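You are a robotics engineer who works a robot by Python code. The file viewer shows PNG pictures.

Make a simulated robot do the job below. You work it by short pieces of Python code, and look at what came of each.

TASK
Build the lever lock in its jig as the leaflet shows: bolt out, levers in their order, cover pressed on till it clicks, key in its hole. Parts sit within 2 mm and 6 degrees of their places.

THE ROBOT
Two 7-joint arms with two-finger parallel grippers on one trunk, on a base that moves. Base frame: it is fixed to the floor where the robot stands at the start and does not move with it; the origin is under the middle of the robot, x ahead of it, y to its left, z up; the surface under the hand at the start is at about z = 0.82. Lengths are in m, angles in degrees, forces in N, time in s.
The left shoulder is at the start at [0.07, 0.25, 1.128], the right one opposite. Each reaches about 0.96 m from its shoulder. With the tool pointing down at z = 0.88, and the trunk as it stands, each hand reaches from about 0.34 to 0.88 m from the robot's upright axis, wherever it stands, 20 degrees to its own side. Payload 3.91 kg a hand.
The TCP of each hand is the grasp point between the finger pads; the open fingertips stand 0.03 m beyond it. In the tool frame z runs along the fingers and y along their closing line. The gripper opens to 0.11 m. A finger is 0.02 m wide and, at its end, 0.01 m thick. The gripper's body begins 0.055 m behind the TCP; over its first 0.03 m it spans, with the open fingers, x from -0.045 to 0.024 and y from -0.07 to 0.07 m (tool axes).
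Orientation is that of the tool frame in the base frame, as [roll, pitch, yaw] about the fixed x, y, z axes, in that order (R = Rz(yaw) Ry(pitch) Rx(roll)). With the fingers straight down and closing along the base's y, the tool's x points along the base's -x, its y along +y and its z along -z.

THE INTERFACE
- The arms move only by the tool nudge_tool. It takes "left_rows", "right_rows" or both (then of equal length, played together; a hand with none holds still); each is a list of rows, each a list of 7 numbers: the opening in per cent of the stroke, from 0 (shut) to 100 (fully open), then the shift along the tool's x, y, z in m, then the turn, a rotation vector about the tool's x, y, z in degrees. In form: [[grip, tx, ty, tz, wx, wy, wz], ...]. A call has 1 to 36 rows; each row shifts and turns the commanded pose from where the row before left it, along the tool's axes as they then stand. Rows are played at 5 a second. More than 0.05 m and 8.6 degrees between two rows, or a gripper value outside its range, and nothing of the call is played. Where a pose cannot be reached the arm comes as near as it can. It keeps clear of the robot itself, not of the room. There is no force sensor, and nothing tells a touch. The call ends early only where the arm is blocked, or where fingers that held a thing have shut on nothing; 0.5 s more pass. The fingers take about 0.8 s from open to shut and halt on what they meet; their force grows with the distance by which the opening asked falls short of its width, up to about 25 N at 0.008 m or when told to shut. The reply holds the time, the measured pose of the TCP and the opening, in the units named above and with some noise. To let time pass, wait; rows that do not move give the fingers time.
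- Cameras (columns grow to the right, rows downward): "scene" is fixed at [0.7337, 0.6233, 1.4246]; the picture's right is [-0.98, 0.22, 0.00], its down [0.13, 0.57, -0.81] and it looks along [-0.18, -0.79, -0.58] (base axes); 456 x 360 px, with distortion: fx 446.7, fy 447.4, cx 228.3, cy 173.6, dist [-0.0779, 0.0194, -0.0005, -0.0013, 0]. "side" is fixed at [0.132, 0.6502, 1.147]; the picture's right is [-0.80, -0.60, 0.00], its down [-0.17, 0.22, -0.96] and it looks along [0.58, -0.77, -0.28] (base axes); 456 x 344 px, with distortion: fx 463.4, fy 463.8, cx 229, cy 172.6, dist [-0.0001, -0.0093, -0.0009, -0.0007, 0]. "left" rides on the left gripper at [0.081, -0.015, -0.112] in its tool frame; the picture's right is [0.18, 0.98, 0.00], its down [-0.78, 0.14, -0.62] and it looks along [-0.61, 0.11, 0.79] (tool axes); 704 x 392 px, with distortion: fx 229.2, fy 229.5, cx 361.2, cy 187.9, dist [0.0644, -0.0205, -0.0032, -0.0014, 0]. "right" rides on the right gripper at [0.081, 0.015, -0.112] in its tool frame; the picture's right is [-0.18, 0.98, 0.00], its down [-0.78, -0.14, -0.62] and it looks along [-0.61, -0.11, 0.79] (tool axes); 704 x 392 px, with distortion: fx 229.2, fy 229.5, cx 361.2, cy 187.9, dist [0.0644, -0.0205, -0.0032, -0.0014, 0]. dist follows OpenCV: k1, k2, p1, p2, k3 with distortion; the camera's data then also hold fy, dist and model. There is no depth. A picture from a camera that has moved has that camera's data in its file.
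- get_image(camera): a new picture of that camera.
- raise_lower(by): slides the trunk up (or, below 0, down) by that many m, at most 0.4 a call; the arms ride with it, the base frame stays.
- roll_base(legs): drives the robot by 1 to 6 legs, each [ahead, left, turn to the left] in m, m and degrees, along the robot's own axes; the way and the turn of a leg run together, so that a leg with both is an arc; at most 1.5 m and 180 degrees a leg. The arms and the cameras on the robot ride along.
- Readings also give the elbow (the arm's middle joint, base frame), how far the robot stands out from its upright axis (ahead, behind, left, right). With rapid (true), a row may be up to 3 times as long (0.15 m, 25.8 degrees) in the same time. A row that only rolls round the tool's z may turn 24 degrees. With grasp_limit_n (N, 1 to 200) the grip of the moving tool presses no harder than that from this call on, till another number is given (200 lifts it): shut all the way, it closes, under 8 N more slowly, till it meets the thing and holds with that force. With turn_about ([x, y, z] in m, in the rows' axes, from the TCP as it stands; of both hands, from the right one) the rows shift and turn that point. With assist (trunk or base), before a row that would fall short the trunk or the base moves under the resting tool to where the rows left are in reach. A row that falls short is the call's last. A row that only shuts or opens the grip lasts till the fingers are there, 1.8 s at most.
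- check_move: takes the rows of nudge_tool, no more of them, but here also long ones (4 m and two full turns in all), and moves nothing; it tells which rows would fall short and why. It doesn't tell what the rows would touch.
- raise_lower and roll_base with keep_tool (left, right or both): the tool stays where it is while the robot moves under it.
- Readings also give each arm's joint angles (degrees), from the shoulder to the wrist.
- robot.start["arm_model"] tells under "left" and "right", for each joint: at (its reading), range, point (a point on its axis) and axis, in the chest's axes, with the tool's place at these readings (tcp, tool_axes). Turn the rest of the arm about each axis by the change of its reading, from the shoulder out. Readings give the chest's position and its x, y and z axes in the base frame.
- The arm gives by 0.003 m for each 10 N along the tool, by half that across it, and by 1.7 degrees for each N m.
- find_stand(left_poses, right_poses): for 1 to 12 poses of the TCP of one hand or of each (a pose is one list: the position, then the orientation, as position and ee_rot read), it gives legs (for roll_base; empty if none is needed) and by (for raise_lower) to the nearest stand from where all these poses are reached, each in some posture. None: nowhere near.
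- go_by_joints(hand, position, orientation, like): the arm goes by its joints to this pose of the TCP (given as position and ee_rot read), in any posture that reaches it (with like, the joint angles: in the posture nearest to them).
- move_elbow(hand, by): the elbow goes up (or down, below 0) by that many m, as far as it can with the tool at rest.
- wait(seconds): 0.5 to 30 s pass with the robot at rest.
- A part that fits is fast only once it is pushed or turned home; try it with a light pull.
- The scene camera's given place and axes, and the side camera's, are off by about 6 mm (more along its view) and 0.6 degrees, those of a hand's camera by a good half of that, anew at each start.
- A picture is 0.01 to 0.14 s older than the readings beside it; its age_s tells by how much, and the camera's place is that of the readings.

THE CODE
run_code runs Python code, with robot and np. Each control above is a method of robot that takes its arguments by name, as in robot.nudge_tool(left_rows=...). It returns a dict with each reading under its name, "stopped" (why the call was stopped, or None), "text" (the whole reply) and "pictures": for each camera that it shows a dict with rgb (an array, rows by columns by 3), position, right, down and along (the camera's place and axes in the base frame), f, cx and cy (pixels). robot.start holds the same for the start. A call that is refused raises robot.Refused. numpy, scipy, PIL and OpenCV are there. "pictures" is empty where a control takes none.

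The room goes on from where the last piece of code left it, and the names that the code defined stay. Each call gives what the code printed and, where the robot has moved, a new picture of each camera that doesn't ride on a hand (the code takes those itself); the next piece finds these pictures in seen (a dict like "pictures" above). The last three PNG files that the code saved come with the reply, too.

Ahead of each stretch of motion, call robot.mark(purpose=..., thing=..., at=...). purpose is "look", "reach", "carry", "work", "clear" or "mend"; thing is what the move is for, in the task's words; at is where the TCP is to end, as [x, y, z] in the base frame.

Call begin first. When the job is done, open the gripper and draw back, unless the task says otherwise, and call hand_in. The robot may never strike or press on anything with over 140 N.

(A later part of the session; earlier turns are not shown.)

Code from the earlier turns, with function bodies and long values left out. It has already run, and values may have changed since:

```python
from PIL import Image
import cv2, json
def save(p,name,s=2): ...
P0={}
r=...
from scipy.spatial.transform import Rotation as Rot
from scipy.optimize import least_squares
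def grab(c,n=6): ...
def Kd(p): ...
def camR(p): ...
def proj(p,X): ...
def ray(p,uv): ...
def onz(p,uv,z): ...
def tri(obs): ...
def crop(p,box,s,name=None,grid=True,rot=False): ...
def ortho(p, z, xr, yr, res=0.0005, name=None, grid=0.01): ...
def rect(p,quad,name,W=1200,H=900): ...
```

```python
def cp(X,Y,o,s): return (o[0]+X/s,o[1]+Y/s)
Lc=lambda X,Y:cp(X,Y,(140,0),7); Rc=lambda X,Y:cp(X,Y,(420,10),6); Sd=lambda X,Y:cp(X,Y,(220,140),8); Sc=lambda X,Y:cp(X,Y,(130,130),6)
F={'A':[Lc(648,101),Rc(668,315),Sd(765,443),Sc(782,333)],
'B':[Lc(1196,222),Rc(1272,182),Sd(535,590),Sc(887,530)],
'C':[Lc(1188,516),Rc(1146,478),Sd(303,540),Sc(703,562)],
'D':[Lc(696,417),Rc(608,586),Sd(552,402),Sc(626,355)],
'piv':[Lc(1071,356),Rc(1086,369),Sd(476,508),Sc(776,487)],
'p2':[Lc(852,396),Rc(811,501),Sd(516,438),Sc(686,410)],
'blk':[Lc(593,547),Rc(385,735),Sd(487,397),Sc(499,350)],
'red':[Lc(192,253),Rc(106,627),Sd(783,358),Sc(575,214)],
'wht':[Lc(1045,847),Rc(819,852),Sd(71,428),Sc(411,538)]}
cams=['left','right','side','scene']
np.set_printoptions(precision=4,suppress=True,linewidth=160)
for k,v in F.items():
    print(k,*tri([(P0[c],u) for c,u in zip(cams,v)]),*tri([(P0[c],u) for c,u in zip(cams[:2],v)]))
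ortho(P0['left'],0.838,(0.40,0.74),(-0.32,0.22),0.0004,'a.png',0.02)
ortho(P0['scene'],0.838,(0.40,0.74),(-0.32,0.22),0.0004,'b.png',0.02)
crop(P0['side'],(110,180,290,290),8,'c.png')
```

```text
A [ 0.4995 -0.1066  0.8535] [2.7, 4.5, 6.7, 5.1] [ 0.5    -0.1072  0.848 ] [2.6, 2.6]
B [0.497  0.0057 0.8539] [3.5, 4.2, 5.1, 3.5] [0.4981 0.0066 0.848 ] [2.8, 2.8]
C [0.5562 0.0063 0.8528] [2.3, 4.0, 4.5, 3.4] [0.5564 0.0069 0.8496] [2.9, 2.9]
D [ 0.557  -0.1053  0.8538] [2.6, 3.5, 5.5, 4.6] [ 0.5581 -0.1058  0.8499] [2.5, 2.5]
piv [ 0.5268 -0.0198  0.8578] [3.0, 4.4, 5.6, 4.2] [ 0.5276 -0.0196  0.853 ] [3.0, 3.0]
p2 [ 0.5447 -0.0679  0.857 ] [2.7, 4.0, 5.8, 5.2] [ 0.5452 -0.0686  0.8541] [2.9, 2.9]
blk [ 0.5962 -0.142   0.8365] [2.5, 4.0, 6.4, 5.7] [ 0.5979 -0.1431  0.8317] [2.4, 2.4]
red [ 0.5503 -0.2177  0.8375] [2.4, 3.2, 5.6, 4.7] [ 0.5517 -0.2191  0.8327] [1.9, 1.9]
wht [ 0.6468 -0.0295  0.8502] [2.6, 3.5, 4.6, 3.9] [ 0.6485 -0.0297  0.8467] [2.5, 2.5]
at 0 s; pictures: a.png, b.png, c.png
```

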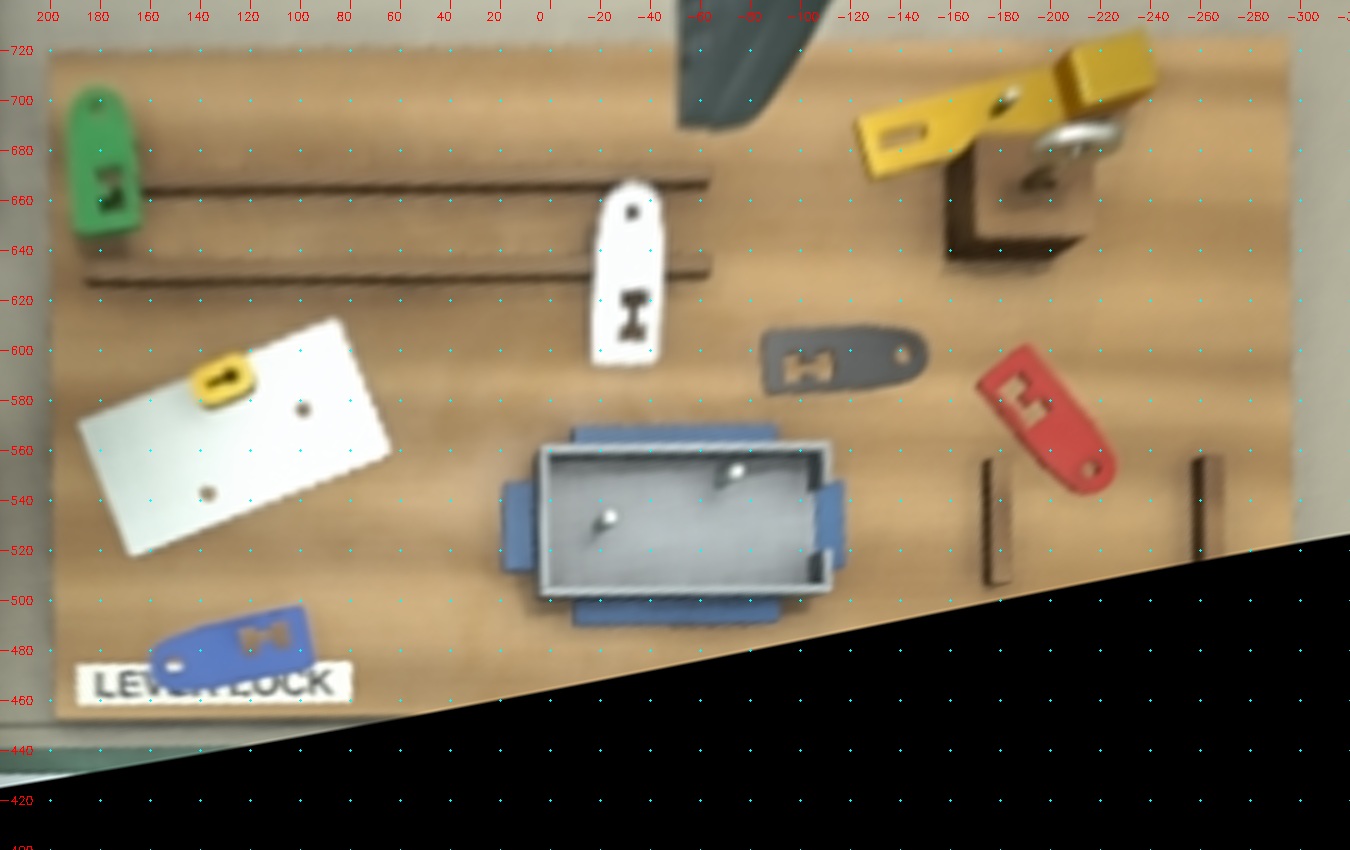

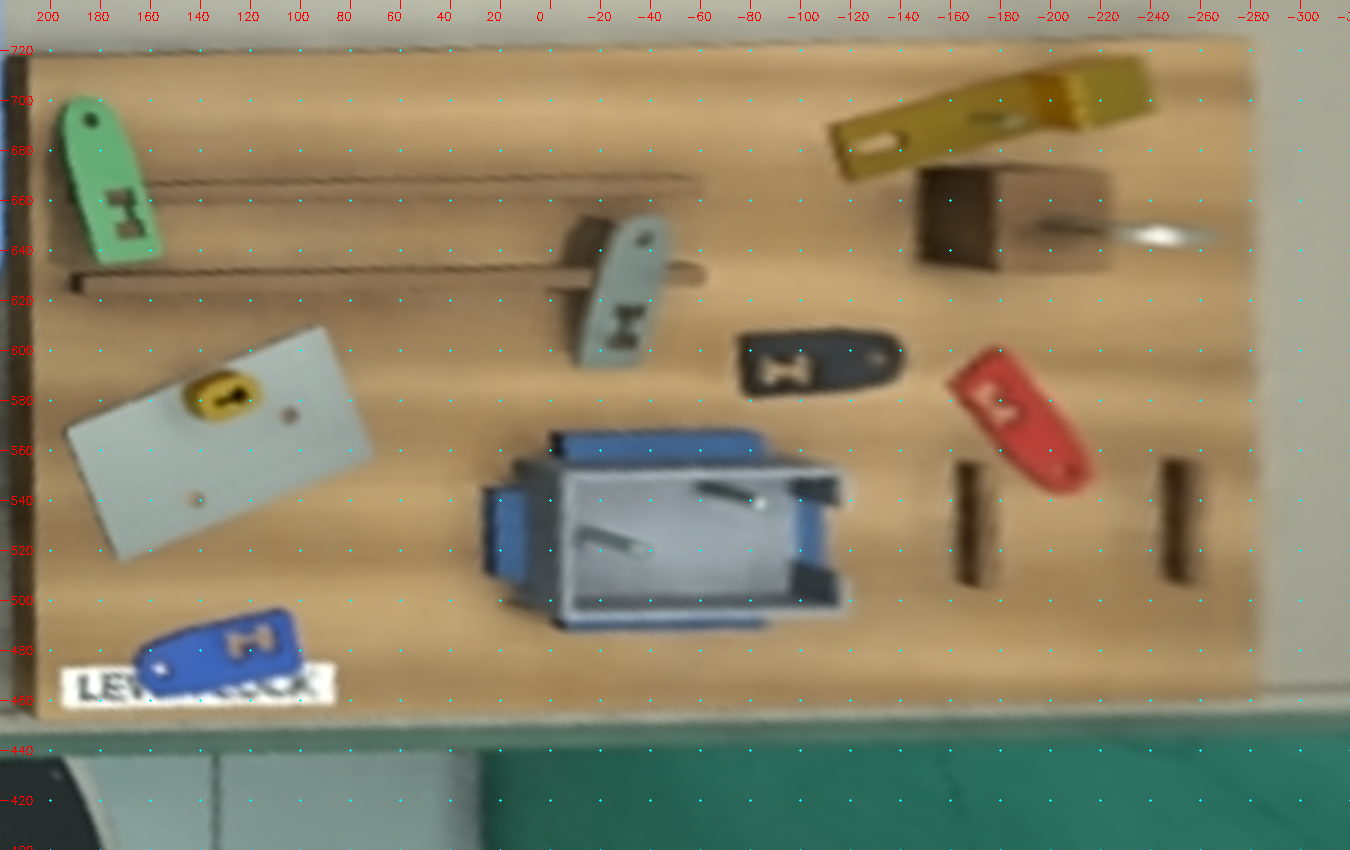

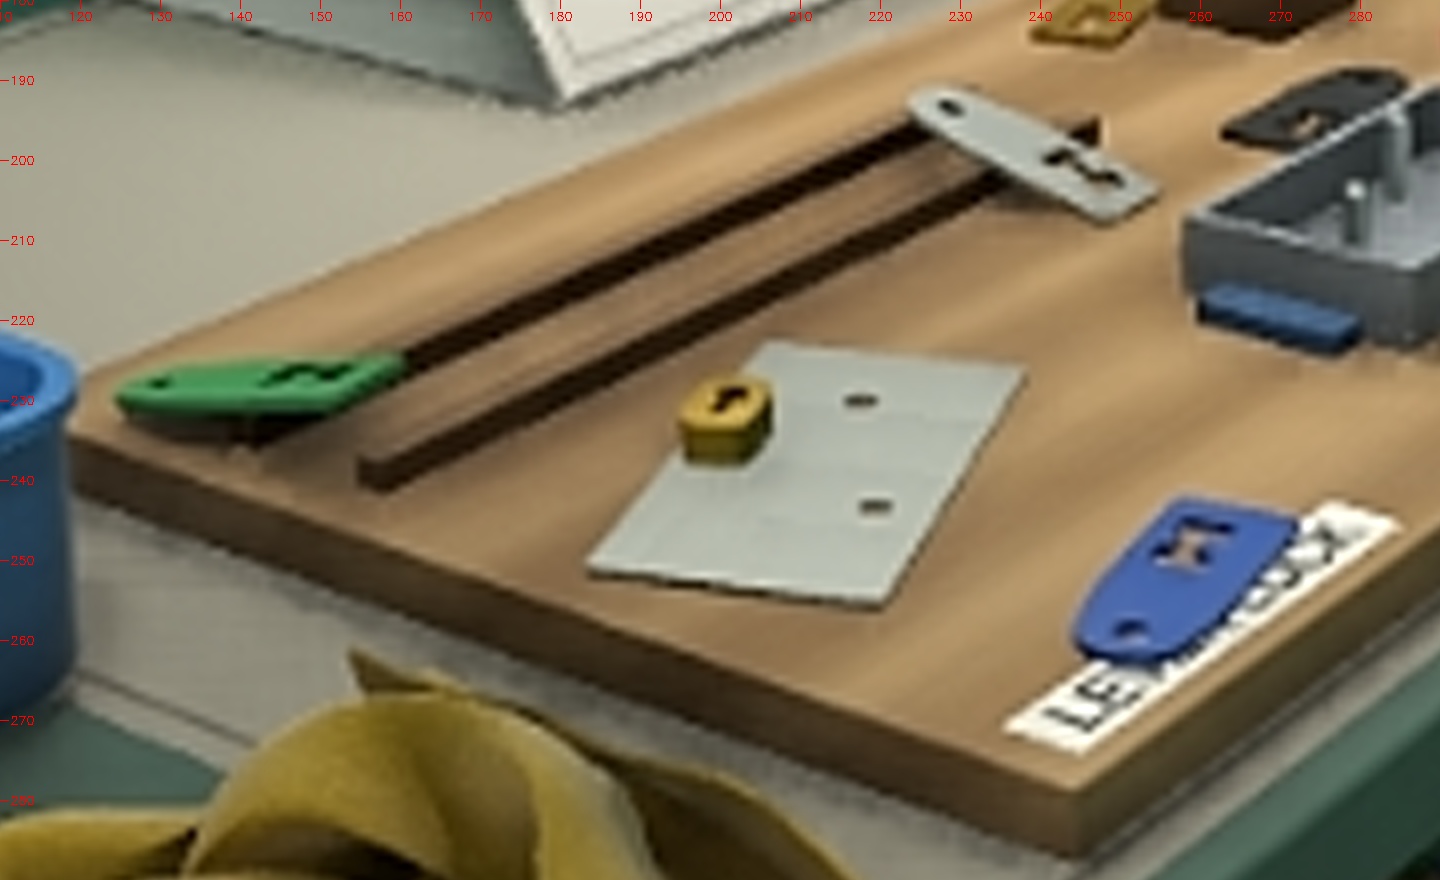

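```python
print('leaf bl',tri([(P0['side'],(180,193.3)),(P0['scene'],(132,239)),(P0['left'],(291,170))]))
print('leaf br',tri([(P0['side'],(280,153)),(P0['left'],(82,140))]))
print('leaf tl',tri([(P0['side'],(124,64.3)),(P0['scene'],(14,130))]))
print('leaf tr',tri([(P0['side'],(237.7,57)),(P0['scene'],(44,43))]))
print('key top',tri([(P0['side'],Sd(380,112)),(P0['scene'],Sc(318,180)),(P0['left'],Lc(378,835))]))
def Rtool(ang,pitch=0):
    a=np.radians(ang); x=np.array([np.cos(a),np.sin(a),0]); z=np.array([0,0,-1.]); y=np.cross(z,x)
    return np.c_[x,y,z]@Rot.from_euler('y',pitch,degrees=True).as_matrix()   # pitch>0: tool +x end goes up
def eul(R): return Rot.from_matrix(R).as_euler('xyz',degrees=True)
def Rof(e): return Rot.from_euler('xyz',e,degrees=True).as_matrix()
print(Rtool(0,15))
AM=robot.start['arm_model']; CH=np.array(robot.start['chest position']); CA=np.array(robot.start['chest axes']).T
def fk(h,q):
    m=AM[h]; R=np.eye(3); t=np.zeros(3); pts=[]
    for i in range(7):
        p=np.array(m['point'][i]); a=np.array(m['axis'][i]); pts.append(CH+CA@(R@p+t))
        Ri=Rot.from_rotvec(a/np.linalg.norm(a)*np.radians(q[i]-m['at'][i])).as_matrix()
        t=R@(p-Ri@p)+t; R=R@Ri
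    return CH+CA@(R@np.array(m['tcp'])+t), CA@R@np.array(m['tool_axes']).T, np.array(pts)
def ik(h,p,R,q0):
    rg=np.array(AM[h]['range'],float); rg[6]=[-400,400]
    def f(q):
        a,b,_=fk(h,q); return np.r_[(a-p)*1000,np.degrees(Rot.from_matrix(b@R.T).as_rotvec())*5,(q-q0)*np.array([1,1,1,1,1,1,.05])*0.01]
    s=least_squares(f,np.clip(q0,rg[:,0]+.01,rg[:,1]-.01),bounds=(rg[:,0],rg[:,1])); return s.x,np.linalg.norm(s.fun[:6])
q=np.array(AM['right']['at']); a0=180
for n,p,a,pt in [('bolt',(.705,-.225,.865),105,0),('case',(.527,-.12,.87),90,0),('blue',(.48,.127,.863),102,0),('case',(.527,-.045,.87),90,0),('white',(.622,-.027,.87),0,15),('case',(.527,-.045,.87),90,0),('red',(.57,-.2,.863),220,0),('case',(.527,-.045,.87),90,0),('black',(.596,-.117,.863),-88,0),('case',(.527,-.045,.87),90,0),('green',(.675,.18,.87),8,-15),('case',(.527,-.045,.87),90,0),('cover',(.565,.128,.863),-67,0),('case',(.527,-.05,.88),90,0)]:
    for aa in np.linspace(a0,a,4)[1:]: q,e=ik('right',np.array(p),Rtool(aa,pt),q)
    a0=a; print(n,q.round(0),round(e,2),fk('right',q)[2][3])
crop(P0['scene'],(210,0,350,140),7,'a.png')
crop(P0['right'],(150,100,600,320),3,'b.png')
```

```text
leaf bl (array([ 0.7787, -0.0311,  0.8258]), [2.0, 5.1, 3.4])
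leaf br (array([ 0.7807, -0.4465,  0.8336]), [0.6, 0.6])
leaf tl (array([ 0.9237, -0.023 ,  1.0886]), [2.3, 2.3])
leaf tr (array([ 0.9234, -0.4331,  1.0885]), [4.6, 4.6])
key top (array([ 0.6525, -0.1705,  0.9011]), [5.0, 6.0, 1.8])
[[ 0.9659  0.      0.2588]
 [ 0.     -1.      0.    ]
 [ 0.2588  0.     -0.9659]]
bolt [  73.   32.  -72.   74. -106.   94.  -66.] 0.0 [ 0.4071 -0.4443  1.0339]
case [  70.   35.  -76.  109. -105.   97.  -19.] 0.0 [ 0.3911 -0.4622  1.0178]
blue [  72.    1.  -82.   92. -108.   98.  -13.] 0.0 [ 0.4515 -0.2398  1.0084]
case [  71.   24.  -78.  104. -105.   98.  -13.] 0.0 [ 0.4238 -0.3979  1.0134]
white [  74.   20.  -80.   94. -119.   90.   71.] 0.0 [ 0.4373 -0.3708  1.0247]
case [  72.   24.  -78.  104. -105.   98.  -13.] 0.0 [ 0.4243 -0.3983  1.0154]
red [  70.   42.  -75.  104. -104.   95. -161.] 0.0 [ 0.3614 -0.5052  1.0267]
case [  72.   24.  -78.  104. -105.   98.  -13.] 0.0 [ 0.4245 -0.3985  1.0165]
black [  72.   30.  -76.   95. -105.   96.  151.] 0.0 [ 0.4086 -0.4353  1.0219]
case [  72.   24.  -78.  104. -105.   97.  -13.] 0.0 [ 0.4246 -0.3986  1.0169]
green [ 84. -23. -90.  21. -86.  95.  37.] 22.23 [ 0.4276 -0.0758  1.0878]
case [ 83.  25. -92. 104. -97.  87. -11.] 0.0 [ 0.4367 -0.4037  1.082 ]
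cover [ 82.  -0. -91.  77. -97.  87. 145.] 0.0 [ 0.4658 -0.2285  1.0748]
case [ 84.  26. -91. 105. -97.  88. -11.] 0.0 [ 0.4351 -0.4086  1.0868]
at 0 s; pictures: a.png, b.png
```

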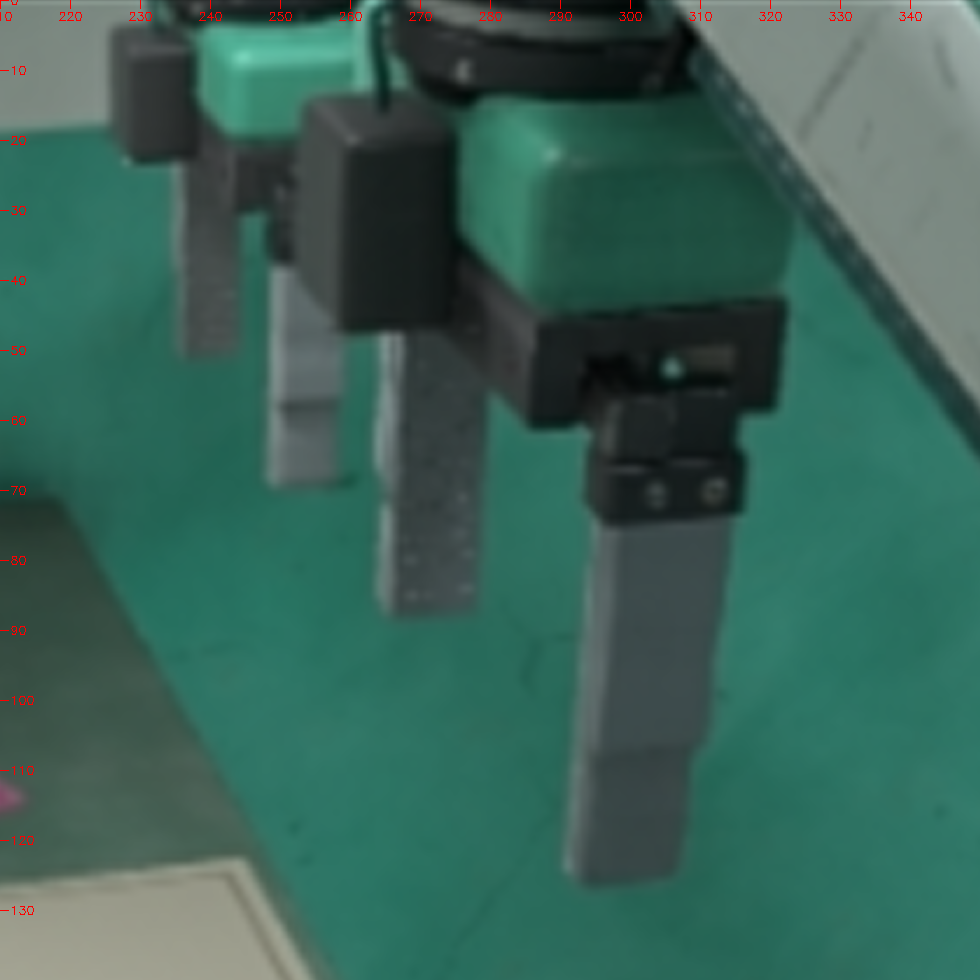

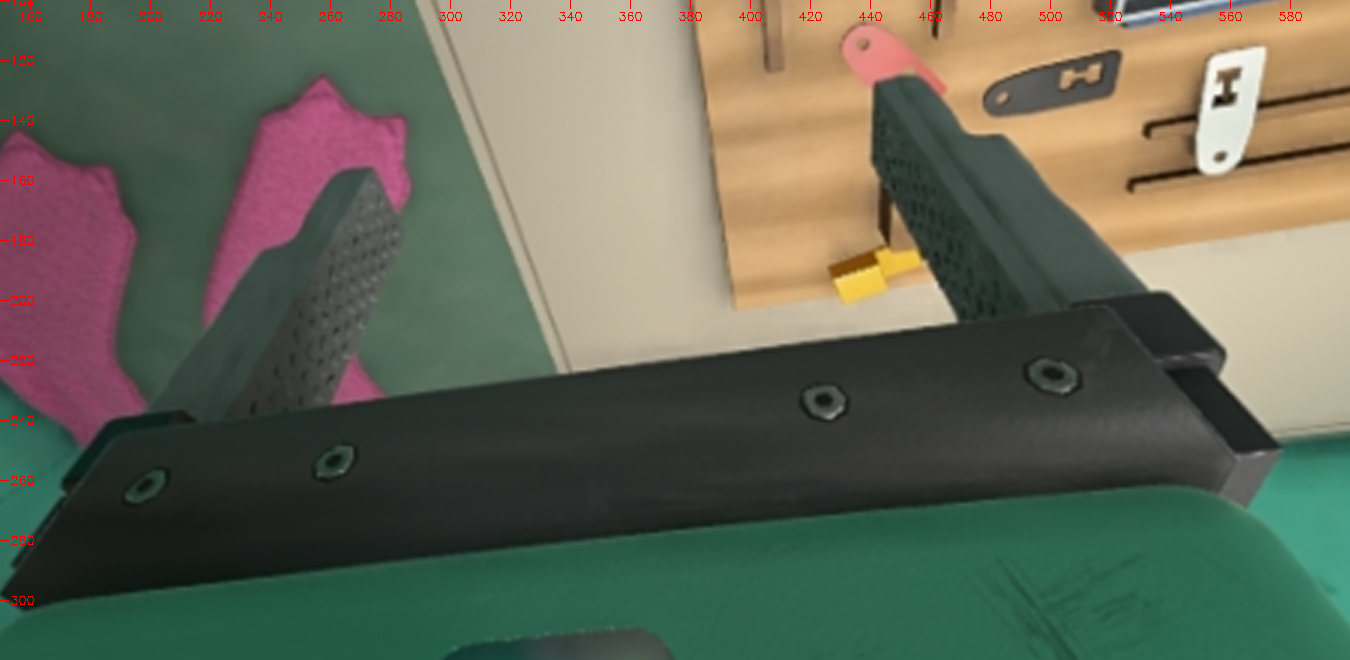

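```python
rs=[robot.get_image(camera='right') for _ in range(10)]
print(rs[0]['text'],rs[0]['taken'])
ps=[r['pictures']['right'] for r in rs]
np.set_printoptions(precision=5)
print(np.array([np.r_[p['position'],p['along']] for p in ps]))
print('pix noise',np.std([p['rgb'].astype(float) for p in ps],0).mean())
for h in('left','right'):
    R=Rof(robot.start[h+'_ee_rot']); t=np.array(robot.start[h+'_position'])
    print(h,R.T@(P0[h]['position']-t)); print(camR(P0[h])@R)
pt=dict(P0['right']); pt['position']=R.T@(P0['right']['position']-t); pt['right'],pt['down'],pt['along']=camR(P0['right'])@R
def onplane(p,uv,n,d):
    v=ray(p,uv); o=np.array(p['position']); n=np.array(n,float); return o+v*((d-o@n)/(v@n))[:,None]
uv=np.array([(875,82),(922,77),(962,133),(1003,136),(1050,210),(1120,295),(1015,312),(372,168),(338,174),(298,238),(260,252)])/3+(150,100)
print(onplane(pt,uv,(1,0,0),0.01))
uv=np.array([(873,162),(404,228)])/3+(150,100)
print(onplane(pt,uv,(1,0,0),-0.01))
print(robot.find_stand(right_poses=[[.675,.18,.87,*eul(Rtool(8,-15))],[.705,-.225,.865,*eul(Rtool(105))],[.57,-.2,.863,*eul(Rtool(220))],[.527,-.045,.87,*eul(Rtool(90))]]))
```

```text
taken 
[[ 0.3962 -0.3137  1.1907  0.6064 -0.1083 -0.7877]
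 [ 0.3962 -0.3137  1.1907  0.6064 -0.1083 -0.7877]
 [ 0.3962 -0.3137  1.1907  0.6064 -0.1083 -0.7877]
 [ 0.3962 -0.3137  1.1907  0.6064 -0.1083 -0.7877]
 [ 0.3962 -0.3137  1.1907  0.6064 -0.1083 -0.7877]
 [ 0.3962 -0.3137  1.1907  0.6064 -0.1083 -0.7877]
 [ 0.3962 -0.3137  1.1907  0.6064 -0.1083 -0.7877]
 [ 0.3962 -0.3137  1.1907  0.6064 -0.1083 -0.7877]
 [ 0.3962 -0.3137  1.1907  0.6064 -0.1083 -0.7877]
 [ 0.3962 -0.3137  1.1907  0.6064 -0.1083 -0.7877]]
pix noise 3.9107105826142923
left [ 0.08029 -0.01341 -0.11158]
[[ 0.17757  0.98411  0.0006 ]
 [-0.77561  0.14032 -0.61542]
 [-0.60573  0.10881  0.7882 ]]
right [ 0.08091  0.01347 -0.11024]
[[-0.17524  0.98452 -0.00327]
 [-0.77326 -0.13969 -0.61851]
 [-0.60939 -0.10586  0.78577]]
[[ 0.01     0.05463  0.0327 ]
 [ 0.01     0.06392  0.0312 ]
 [ 0.01     0.06313  0.00616]
 [ 0.01     0.06895  0.00287]
 [ 0.01     0.0665  -0.02038]
 [ 0.01     0.06609 -0.04034]
 [ 0.01     0.05292 -0.04107]
 [ 0.01    -0.06053  0.03098]
 [ 0.01    -0.06865  0.03057]
 [ 0.01    -0.06833  0.00519]
 [ 0.01    -0.07502  0.00199]]
[[-0.01     0.05502  0.03256]
 [-0.01    -0.06195  0.03511]]
{'stopped': None, 'text': 'legs: [[0.15, 0.075, 0.0]]\nby: 0.0', 'legs': [[0.15, 0.075, 0.0]], 'by': 0.0, 'pictures': {}}
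at 0 s; pictures: scene, side
```

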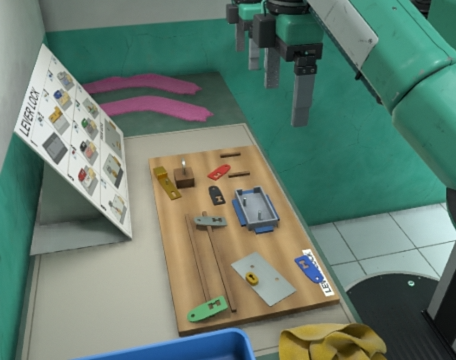

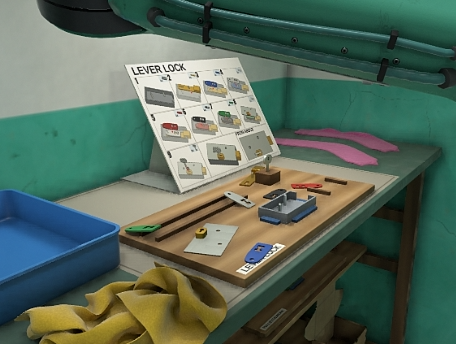

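```python
from scipy.interpolate import PchipInterpolator
CH0=CH.copy(); CH=CH0+[.06,.05,0]
q=np.array(AM['right']['at']); a0=180
for n,p,a,pt_ in [('bolt',(.705,-.225,.865),105,0),('case',(.527,-.12,.87),90,0),('blue',(.48,.127,.863),102,0),('white',(.622,-.027,.87),0,15),('case',(.527,-.045,.87),90,0),('red',(.57,-.2,.863),220,0),('case',(.527,-.045,.87),90,0),('black',(.596,-.117,.863),-88,0),('case',(.527,-.045,.87),90,0),('green',(.675,.18,.87),8,-14),('case',(.527,-.045,.87),90,0),('cover',(.565,.128,.863),-67,0)]:
    for aa in np.linspace(a0,a,4)[1:]: q,e=ik('right',np.array(p),Rtool(aa,pt_),q)
    a0=a; print(n,q.round(0),round(e,2),fk('right',q)[2][3])
ql,e=ik('left',np.array([.48,.35,1.165]),Rtool(180),np.array(AM['left']['at'])); print(ql.round(0),e); J=fk('left',ql)[2]; print(J[[1,3,5]])
print(proj(P0['side'],np.linspace(J[1],J[3],6)),proj(P0['scene'],np.array([[.48,.35,1.135],[.48,.29,1.135],[.48,.41,1.135],J[5]])))

def Rp(w): return Rtool(w[3],w[4])@Rot.from_euler('x',w[5],degrees=True).as_matrix()
def pose_of(t,R,near):
    # inverse of Rp
    M=R@np.diag([1,-1,-1.]); a,b,c=Rot.from_matrix(M).as_euler('ZYX',degrees=True)
    a=near+((a-near+180)%360-180); return np.r_[t,a,-b,c]
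w=np.array([0,0,0,200,10,3.]); print(pose_of(w[:3],Rp(w),180))
def plan(W,v=0.04,wr=8.0,v0=0.008,v1=0.006,n=None):
    # W: waypoints [x,y,z,ang,pitch,roll,width_m]; returns sampled poses (one per row)
    W=np.array(W,float)
    d=np.maximum(np.linalg.norm(np.diff(W[:,:3],axis=0),axis=1)/v,np.linalg.norm(np.diff(W[:,3:6],axis=0),axis=1)/wr)
    s=np.r_[0,np.cumsum(np.maximum(d,1e-4)**0.7)]
    f=PchipInterpolator(s,W); S=np.linspace(0,s[-1],600); Q=f(S)
    dl=np.linalg.norm(np.diff(Q[:,:3],axis=0),axis=1); da=np.linalg.norm(np.diff(Q[:,3:6],axis=0),axis=1)
    l=np.cumsum(dl)-dl/2; a=np.cumsum(da)-da/2
    vv=np.minimum(v,np.minimum(v0+0.6*l,v1+0.5*(dl.sum()-l))); ww=np.minimum(wr,3+0.8*np.minimum(a,da.sum()-a))
    T=np.r_[0,np.cumsum(np.maximum(np.maximum(dl/vv,da/ww),1e-9))]
    N=n or max(1,int(np.ceil(T[-1])))
    return f(np.interp(np.linspace(0,T[-1],N+1),T,S))
def rows_of(Q):
    out=[]
    for a,b in zip(Q[:-1],Q[1:]):
        Ra,Rb=Rp(a),Rp(b)
        out.append([float(np.clip(b[6]/0.11*100,0,100)),*map(float,Ra.T@(b[:3]-a[:3])),*map(float,np.degrees(Rot.from_matrix(Ra.T@Rb).as_rotvec()))])
    return out
def simcam(w):
    R=Rp(w); p=dict(pt); p['position']=w[:3]+R@pt['position']; p['right'],p['down'],p['along']=camR(pt)@R.T; return p
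pts=np.array([[.5,-.107,.853],[.5,.006,.853],[.557,.006,.853],[.557,-.107,.853],[.68,-.118,.835],[.705,-.225,.845],[.6525,-.17,.9]])
for w in([.55,-.17,.99,150,0,0],[.58,-.14,.99,135,0,0],[.6,-.13,.98,125,0,0],[.69,-.19,.95,105,0,0]):
    print(w,proj(simcam(np.array(w)),pts).round(0).tolist())
```

```text
bolt [  70.   43.  -70.   88. -105.   95.  -63.] 0.0 [ 0.41878 -0.4588   1.02807]
case [  67.   45.  -74.  122. -105.   98.  -16.] 0.0 [ 0.40593 -0.46735  1.01505]
blue [  70.    8.  -82.  108. -108.  101.   -5.] 0.0 [ 0.50418 -0.23767  0.99158]
white [  70.   29.  -77.  109. -120.   94.   75.] 0.0 [ 0.46753 -0.37968  1.00963]
case [  68.   33.  -76.  118. -106.  100.   -9.] 0.0 [ 0.45156 -0.40342  1.00359]
red [  66.   53.  -72.  115. -104.   95. -161.] 0.0 [ 0.3656  -0.50813  1.028  ]
case [  69.   33.  -77.  118. -105.   99.   -9.] 0.0 [ 0.45229 -0.40402  1.0065 ]
black [  68.   40.  -74.  109. -105.   97.  154.] 0.0 [ 0.42647 -0.44447  1.01544]
case [  69.   33.  -77.  118. -105.   99.   -9.] 0.0 [ 0.45245 -0.40414  1.0071 ]
green [  75.   -9.  -75.   52. -101.  103.   52.] 0.0 [ 0.50983 -0.11785  1.03363]
case [  67.   33.  -74.  118. -106.  101.   -9.] 0.0 [ 0.44935 -0.4015   0.99507]
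cover [  70.    7.  -78.   95. -110.  100.  151.] 0.0 [ 0.5054  -0.233    0.99375]
[ 106.   62.  -70.  120.  -64.  115. -115.] 0.0009079737312840381
[[0.1295  0.2995  1.12818]
 [0.32456 0.64364 1.19084]
 [0.47996 0.35002 1.35501]]
[[ 590.34847   70.4093 ]
 [ 501.82369   49.5945 ]
 [ 383.1107    22.03351]
 [ 217.0904   -16.3074 ]
 [ -29.78606  -72.87454]
 [-397.82916 -147.43402]] [[419.04296 222.5683 ]
 [388.75598 186.45903]
 [455.92675 266.92576]
 [493.15797 -12.4388 ]]
[  0.   0.   0. 200.  10.   3.]
[0.55, -0.17, 0.99, 150, 0, 0] [[380.0, 5.0], [523.0, -143.0], [549.0, -49.0], [416.0, 66.0], [457.0, 151.0], [399.0, 206.0], [421.0, 190.0]]
[0.58, -0.14, 0.99, 135, 0, 0] [[306.0, 14.0], [391.0, -182.0], [457.0, -101.0], [361.0, 60.0], [438.0, 131.0], [398.0, 200.0], [400.0, 181.0]]
[0.6, -0.13, 0.98, 125, 0, 0] [[264.0, 29.0], [301.0, -191.0], [391.0, -127.0], [329.0, 63.0], [429.0, 122.0], [400.0, 199.0], [391.0, 181.0]]
[0.69, -0.19, 0.95, 105, 0, 0] [[72.0, -37.0], [946.0, 965.0], [360.0, 184.0], [165.0, -28.0], [356.0, 17.0], [373.0, 150.0], [311.0, 112.0]]
at 0 s; pictures: none, as the robot has not moved
```

```python
LOG=[]; SH={}
def show(r):
    print({k:r.get(k) for k in('stopped','clock','right_position','right_ee_rot','right_width','right_joint angles')})
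def shot(name,n=6):
    p=grab('right',n); p['read']=LAST; SH[name]=p; return p
robot.mark(purpose='reach',thing='bolt',at=[0.537,-0.277,1.08])
LAST=r=robot.roll_base(legs=[[0.06,0.05,0]]); print(r['text'])
p=shot('s1'); PL1=grab('left',6)
R=Rof(r['right_ee_rot']); t=np.array(r['right_position']); print(R.T@(p['position']-t)); print(camR(p)@R)
CR=np.r_[pose_of(t,R,180),0.11]; CL=np.r_[pose_of(np.array(r['left_position']),Rof(r['left_ee_rot']),180),0.11]
print(CR,CL)
QL=plan([CL,[.48,.35,1.165,180,0,0,.11]]); QR=plan([CR,[.61,-.20,1.0,140,0,0,.075]],n=len(QL)-1)
print(len(QL),robot.check_move(left_rows=rows_of(QL),right_rows=rows_of(QR))['text'])
save(p,'a.png')
```

```text
clock: 1.6
left_position: [0.592, 0.1404, 1.175]
left_ee_rot: [179.9, -0.1, 179.9]
left_width: 0.11
left_joint angles: [100.8, 26.0, -67.6, 96.9, -75.9, 115.3, -104.0]
left_elbow: [0.4893, 0.4576, 1.2014]
right_position: [0.5352, -0.2781, 1.0803]
right_ee_rot: [180.0, -0.2, 179.8]
right_width: 0.1099
right_joint angles: [82.2, 61.8, -56.4, 117.6, -80.5, 115.2, -123.2]
right_elbow: [0.3318, -0.5443, 1.1118]
trunk travel left (down, up): [-0.563, 0.377]
robot x, y, heading: [0.0581, 0.0518, -0.1]
stands out: [0.581, 0.29, 0.487, 0.679]
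chest position: [0.0628, 0.0481, 1.1271]
chest axes: [[1.0, -0.0016, -0.0033], [0.0016, 1.0, 0.0011], [0.0033, -0.0011, 1.0]]
[ 0.08344  0.01371 -0.11131]
[[-0.17677  0.98425 -0.00112]
 [-0.77443 -0.13979 -0.61702]
 [-0.60746 -0.1082   0.78695]]
[  0.5352  -0.2781   1.0803 179.8      0.2      0.       0.11  ] [  0.592    0.1404   1.175  179.9      0.1     -0.1      0.11  ]
11 every row is in reach
at 2 s; pictures: scene, side, a.png
```

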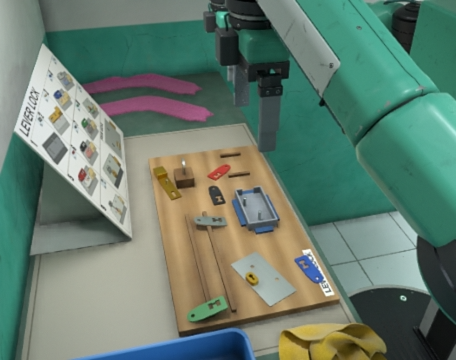

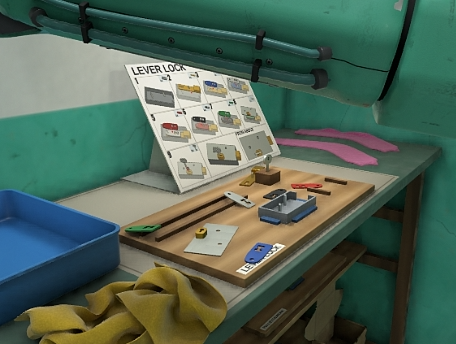

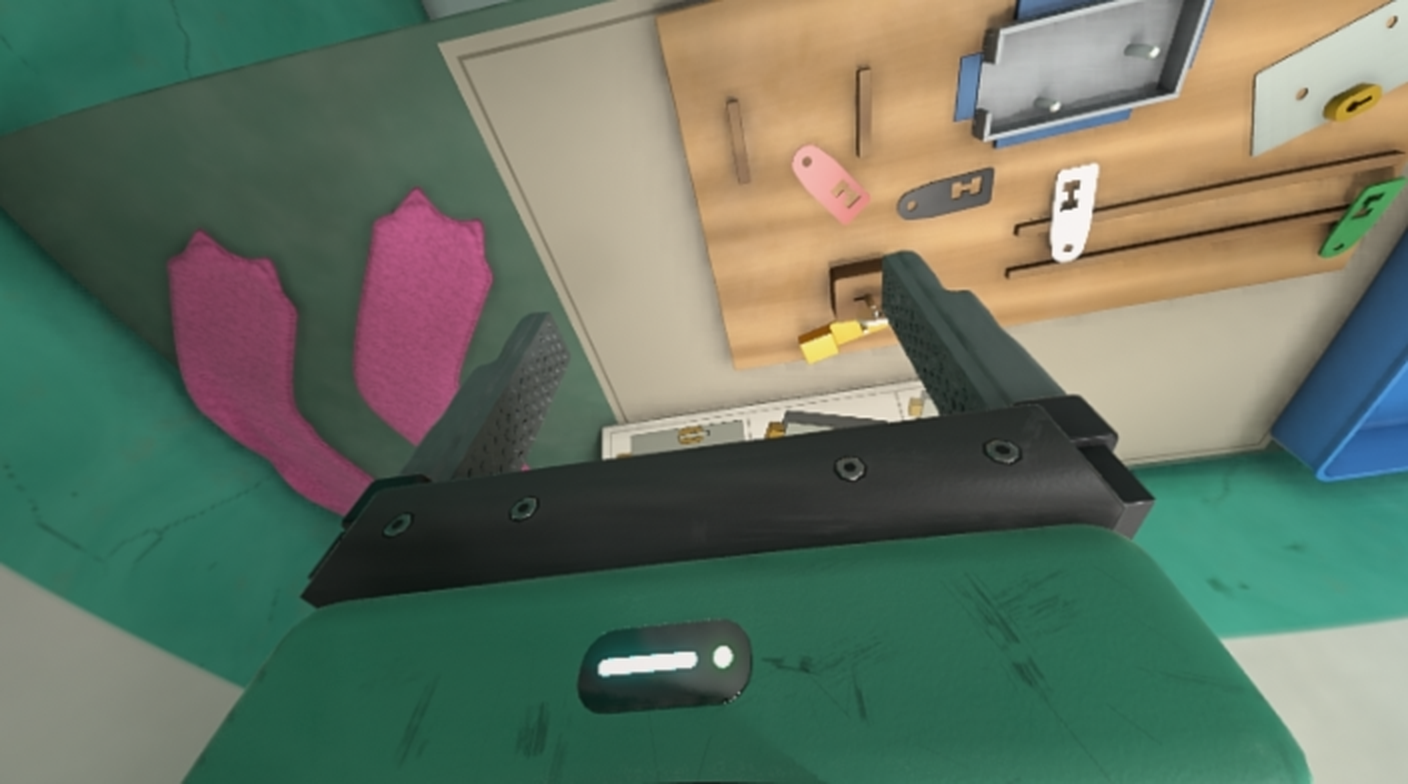

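```python
robot.mark(purpose='reach',thing='bolt',at=[0.61,-0.20,1.0])
LAST=r=robot.nudge_tool(left_rows=rows_of(QL),right_rows=rows_of(QR)); show(r); print(r['pictures'].keys(), r['left_position'], r['left_elbow'])
CR=QR[-1].copy(); CL=QL[-1].copy()
p=shot('s2'); PL2=grab('left',6)
R=Rof(r['right_ee_rot']); t=np.array(r['right_position']); print(R.T@(p['position']-t)); print(camR(p)@R)
print(Rp(CR).T@(p['position']-CR[:3]))
save(p,'a.png'); save(PL2,'b.png')
```

```text
{'stopped': None, 'clock': 5.1, 'right_position': [0.6082, -0.2006, 1.0012], 'right_ee_rot': [-179.9, 0.3, 140.2], 'right_width': 0.0738, 'right_joint angles': [86.8, 50.5, -75.9, 109.1, -88.6, 101.6, -81.9]}
dict_keys([]) [0.4807, 0.3498, 1.1648] [0.2993, 0.6499, 1.2273]
[ 0.08097  0.01582 -0.11065]
[[-0.17573  0.98444 -0.00154]
 [-0.77585 -0.13945 -0.61531]
 [-0.60595 -0.10693  0.78829]]
[ 0.08259  0.01411 -0.1114 ]
at 5 s; pictures: scene, side, a.png, b.png
```

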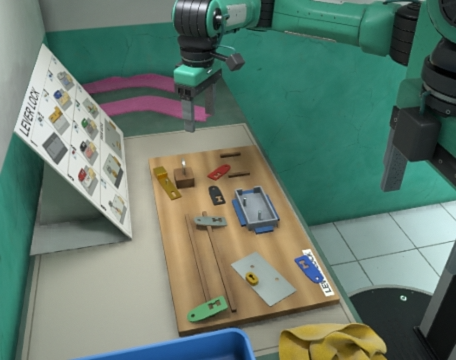

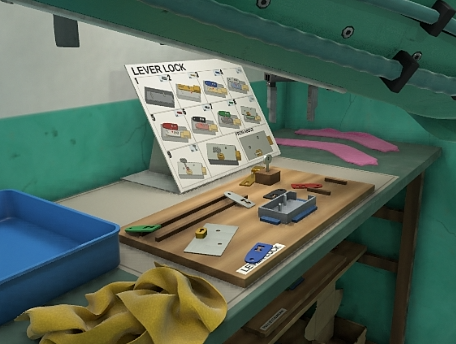

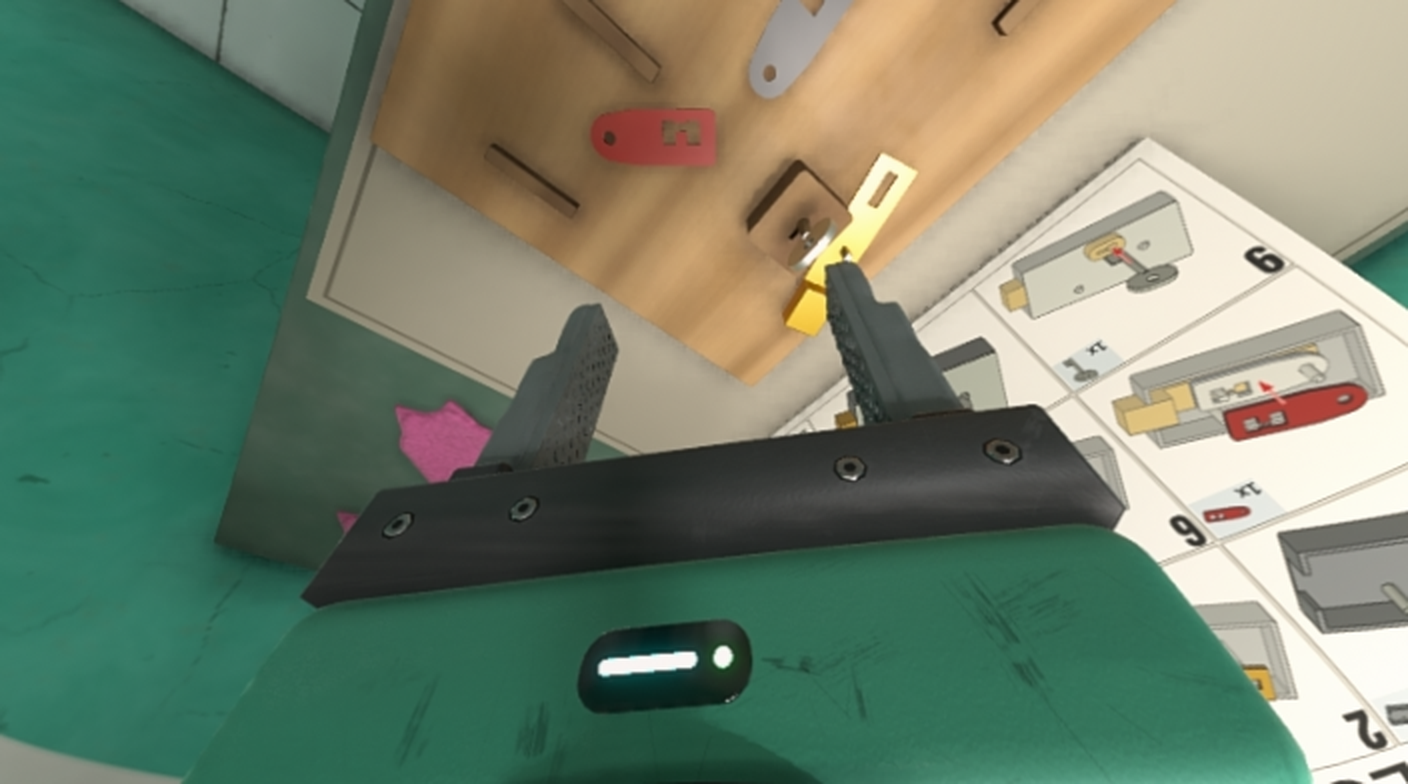

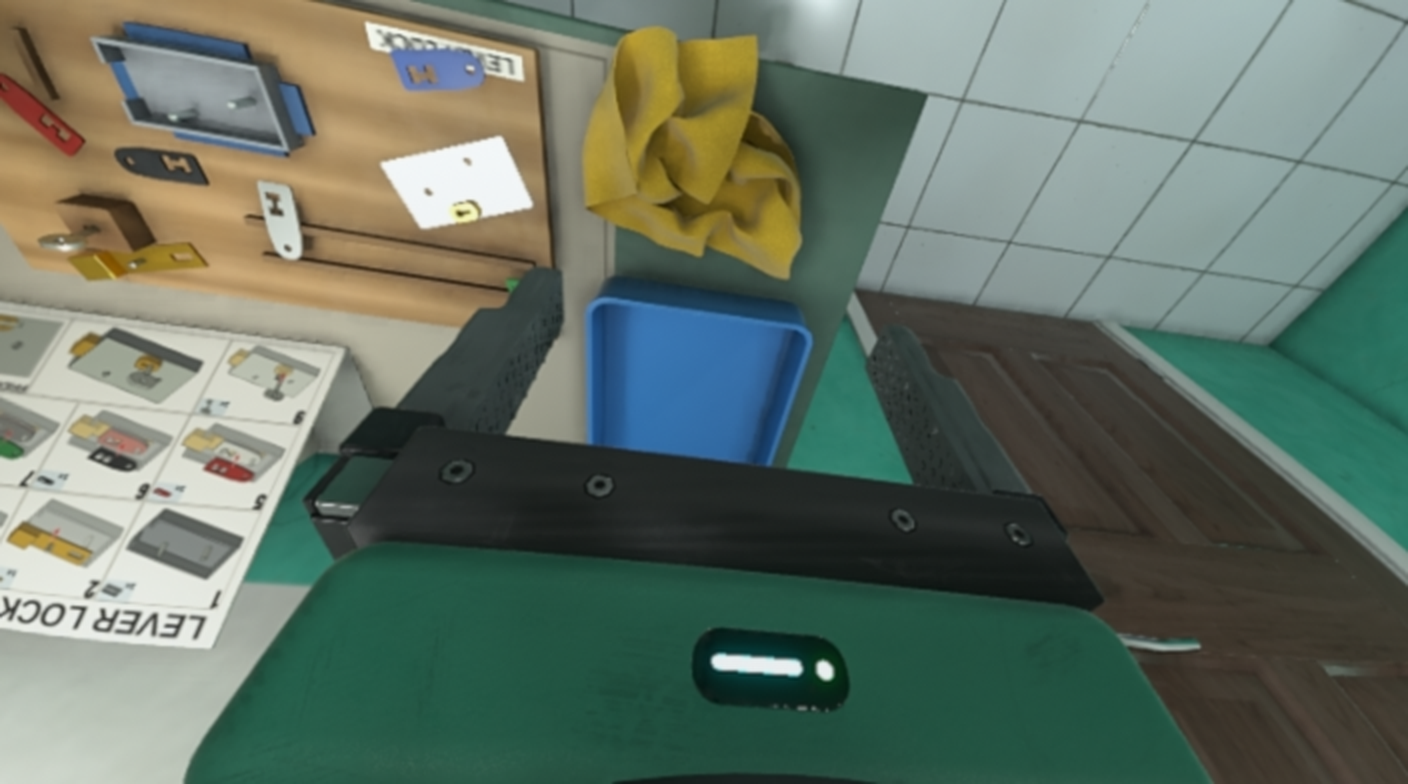

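```python
def go(W,limit=None,**kw):
    global CR,LAST
    Q=plan([CR]+[list(w) for w in W],**kw); rows=rows_of(Q)
    assert len(rows)<=36,len(rows)
    a=dict(right_rows=rows)
    if limit: a['grasp_limit_n']=limit
    LAST=r=robot.nudge_tool(**a); CR=Q[-1].copy(); show(r)
    if r['stopped']: print(r['text'])
    p=robot.get_image(camera='right')['pictures']['right']
    LOG.append((CR.copy(),r,{k:v for k,v in p.items() if k!='rgb'}))
    return r
robot.mark(purpose='reach',thing='bolt',at=[0.693,-0.175,0.95])
r=go([[.693,-.175,.95,105,0,0,.042]])
p=shot('s3')
R=Rof(r['right_ee_rot']); t=np.array(r['right_position']); print(R.T@(p['position']-t)); print(camR(p)@R)
print(Rp(CR).T@(p['position']-CR[:3]))
save(p,'a.png')
crop(SH['s2'],(470,70,704,330),5,'b.png',rot=True,grid=False)
crop(p,(230,0,450,200),6,'c.png')
```

```text
{'stopped': None, 'clock': 7.1, 'right_position': [0.6911, -0.1747, 0.952], 'right_ee_rot': [179.9, 0.3, 105.3], 'right_width': 0.041, 'right_joint angles': [83.6, 40.9, -78.4, 93.1, -94.9, 97.6, -54.1]}
[ 0.08151  0.01467 -0.1103 ]
[[-0.17678  0.98425  0.00198]
 [-0.77543 -0.13804 -0.61617]
 [-0.60619 -0.11046  0.78761]]
[ 0.08295  0.01229 -0.1119 ]
at 7 s; pictures: scene, side, a.png, b.png, c.png
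```

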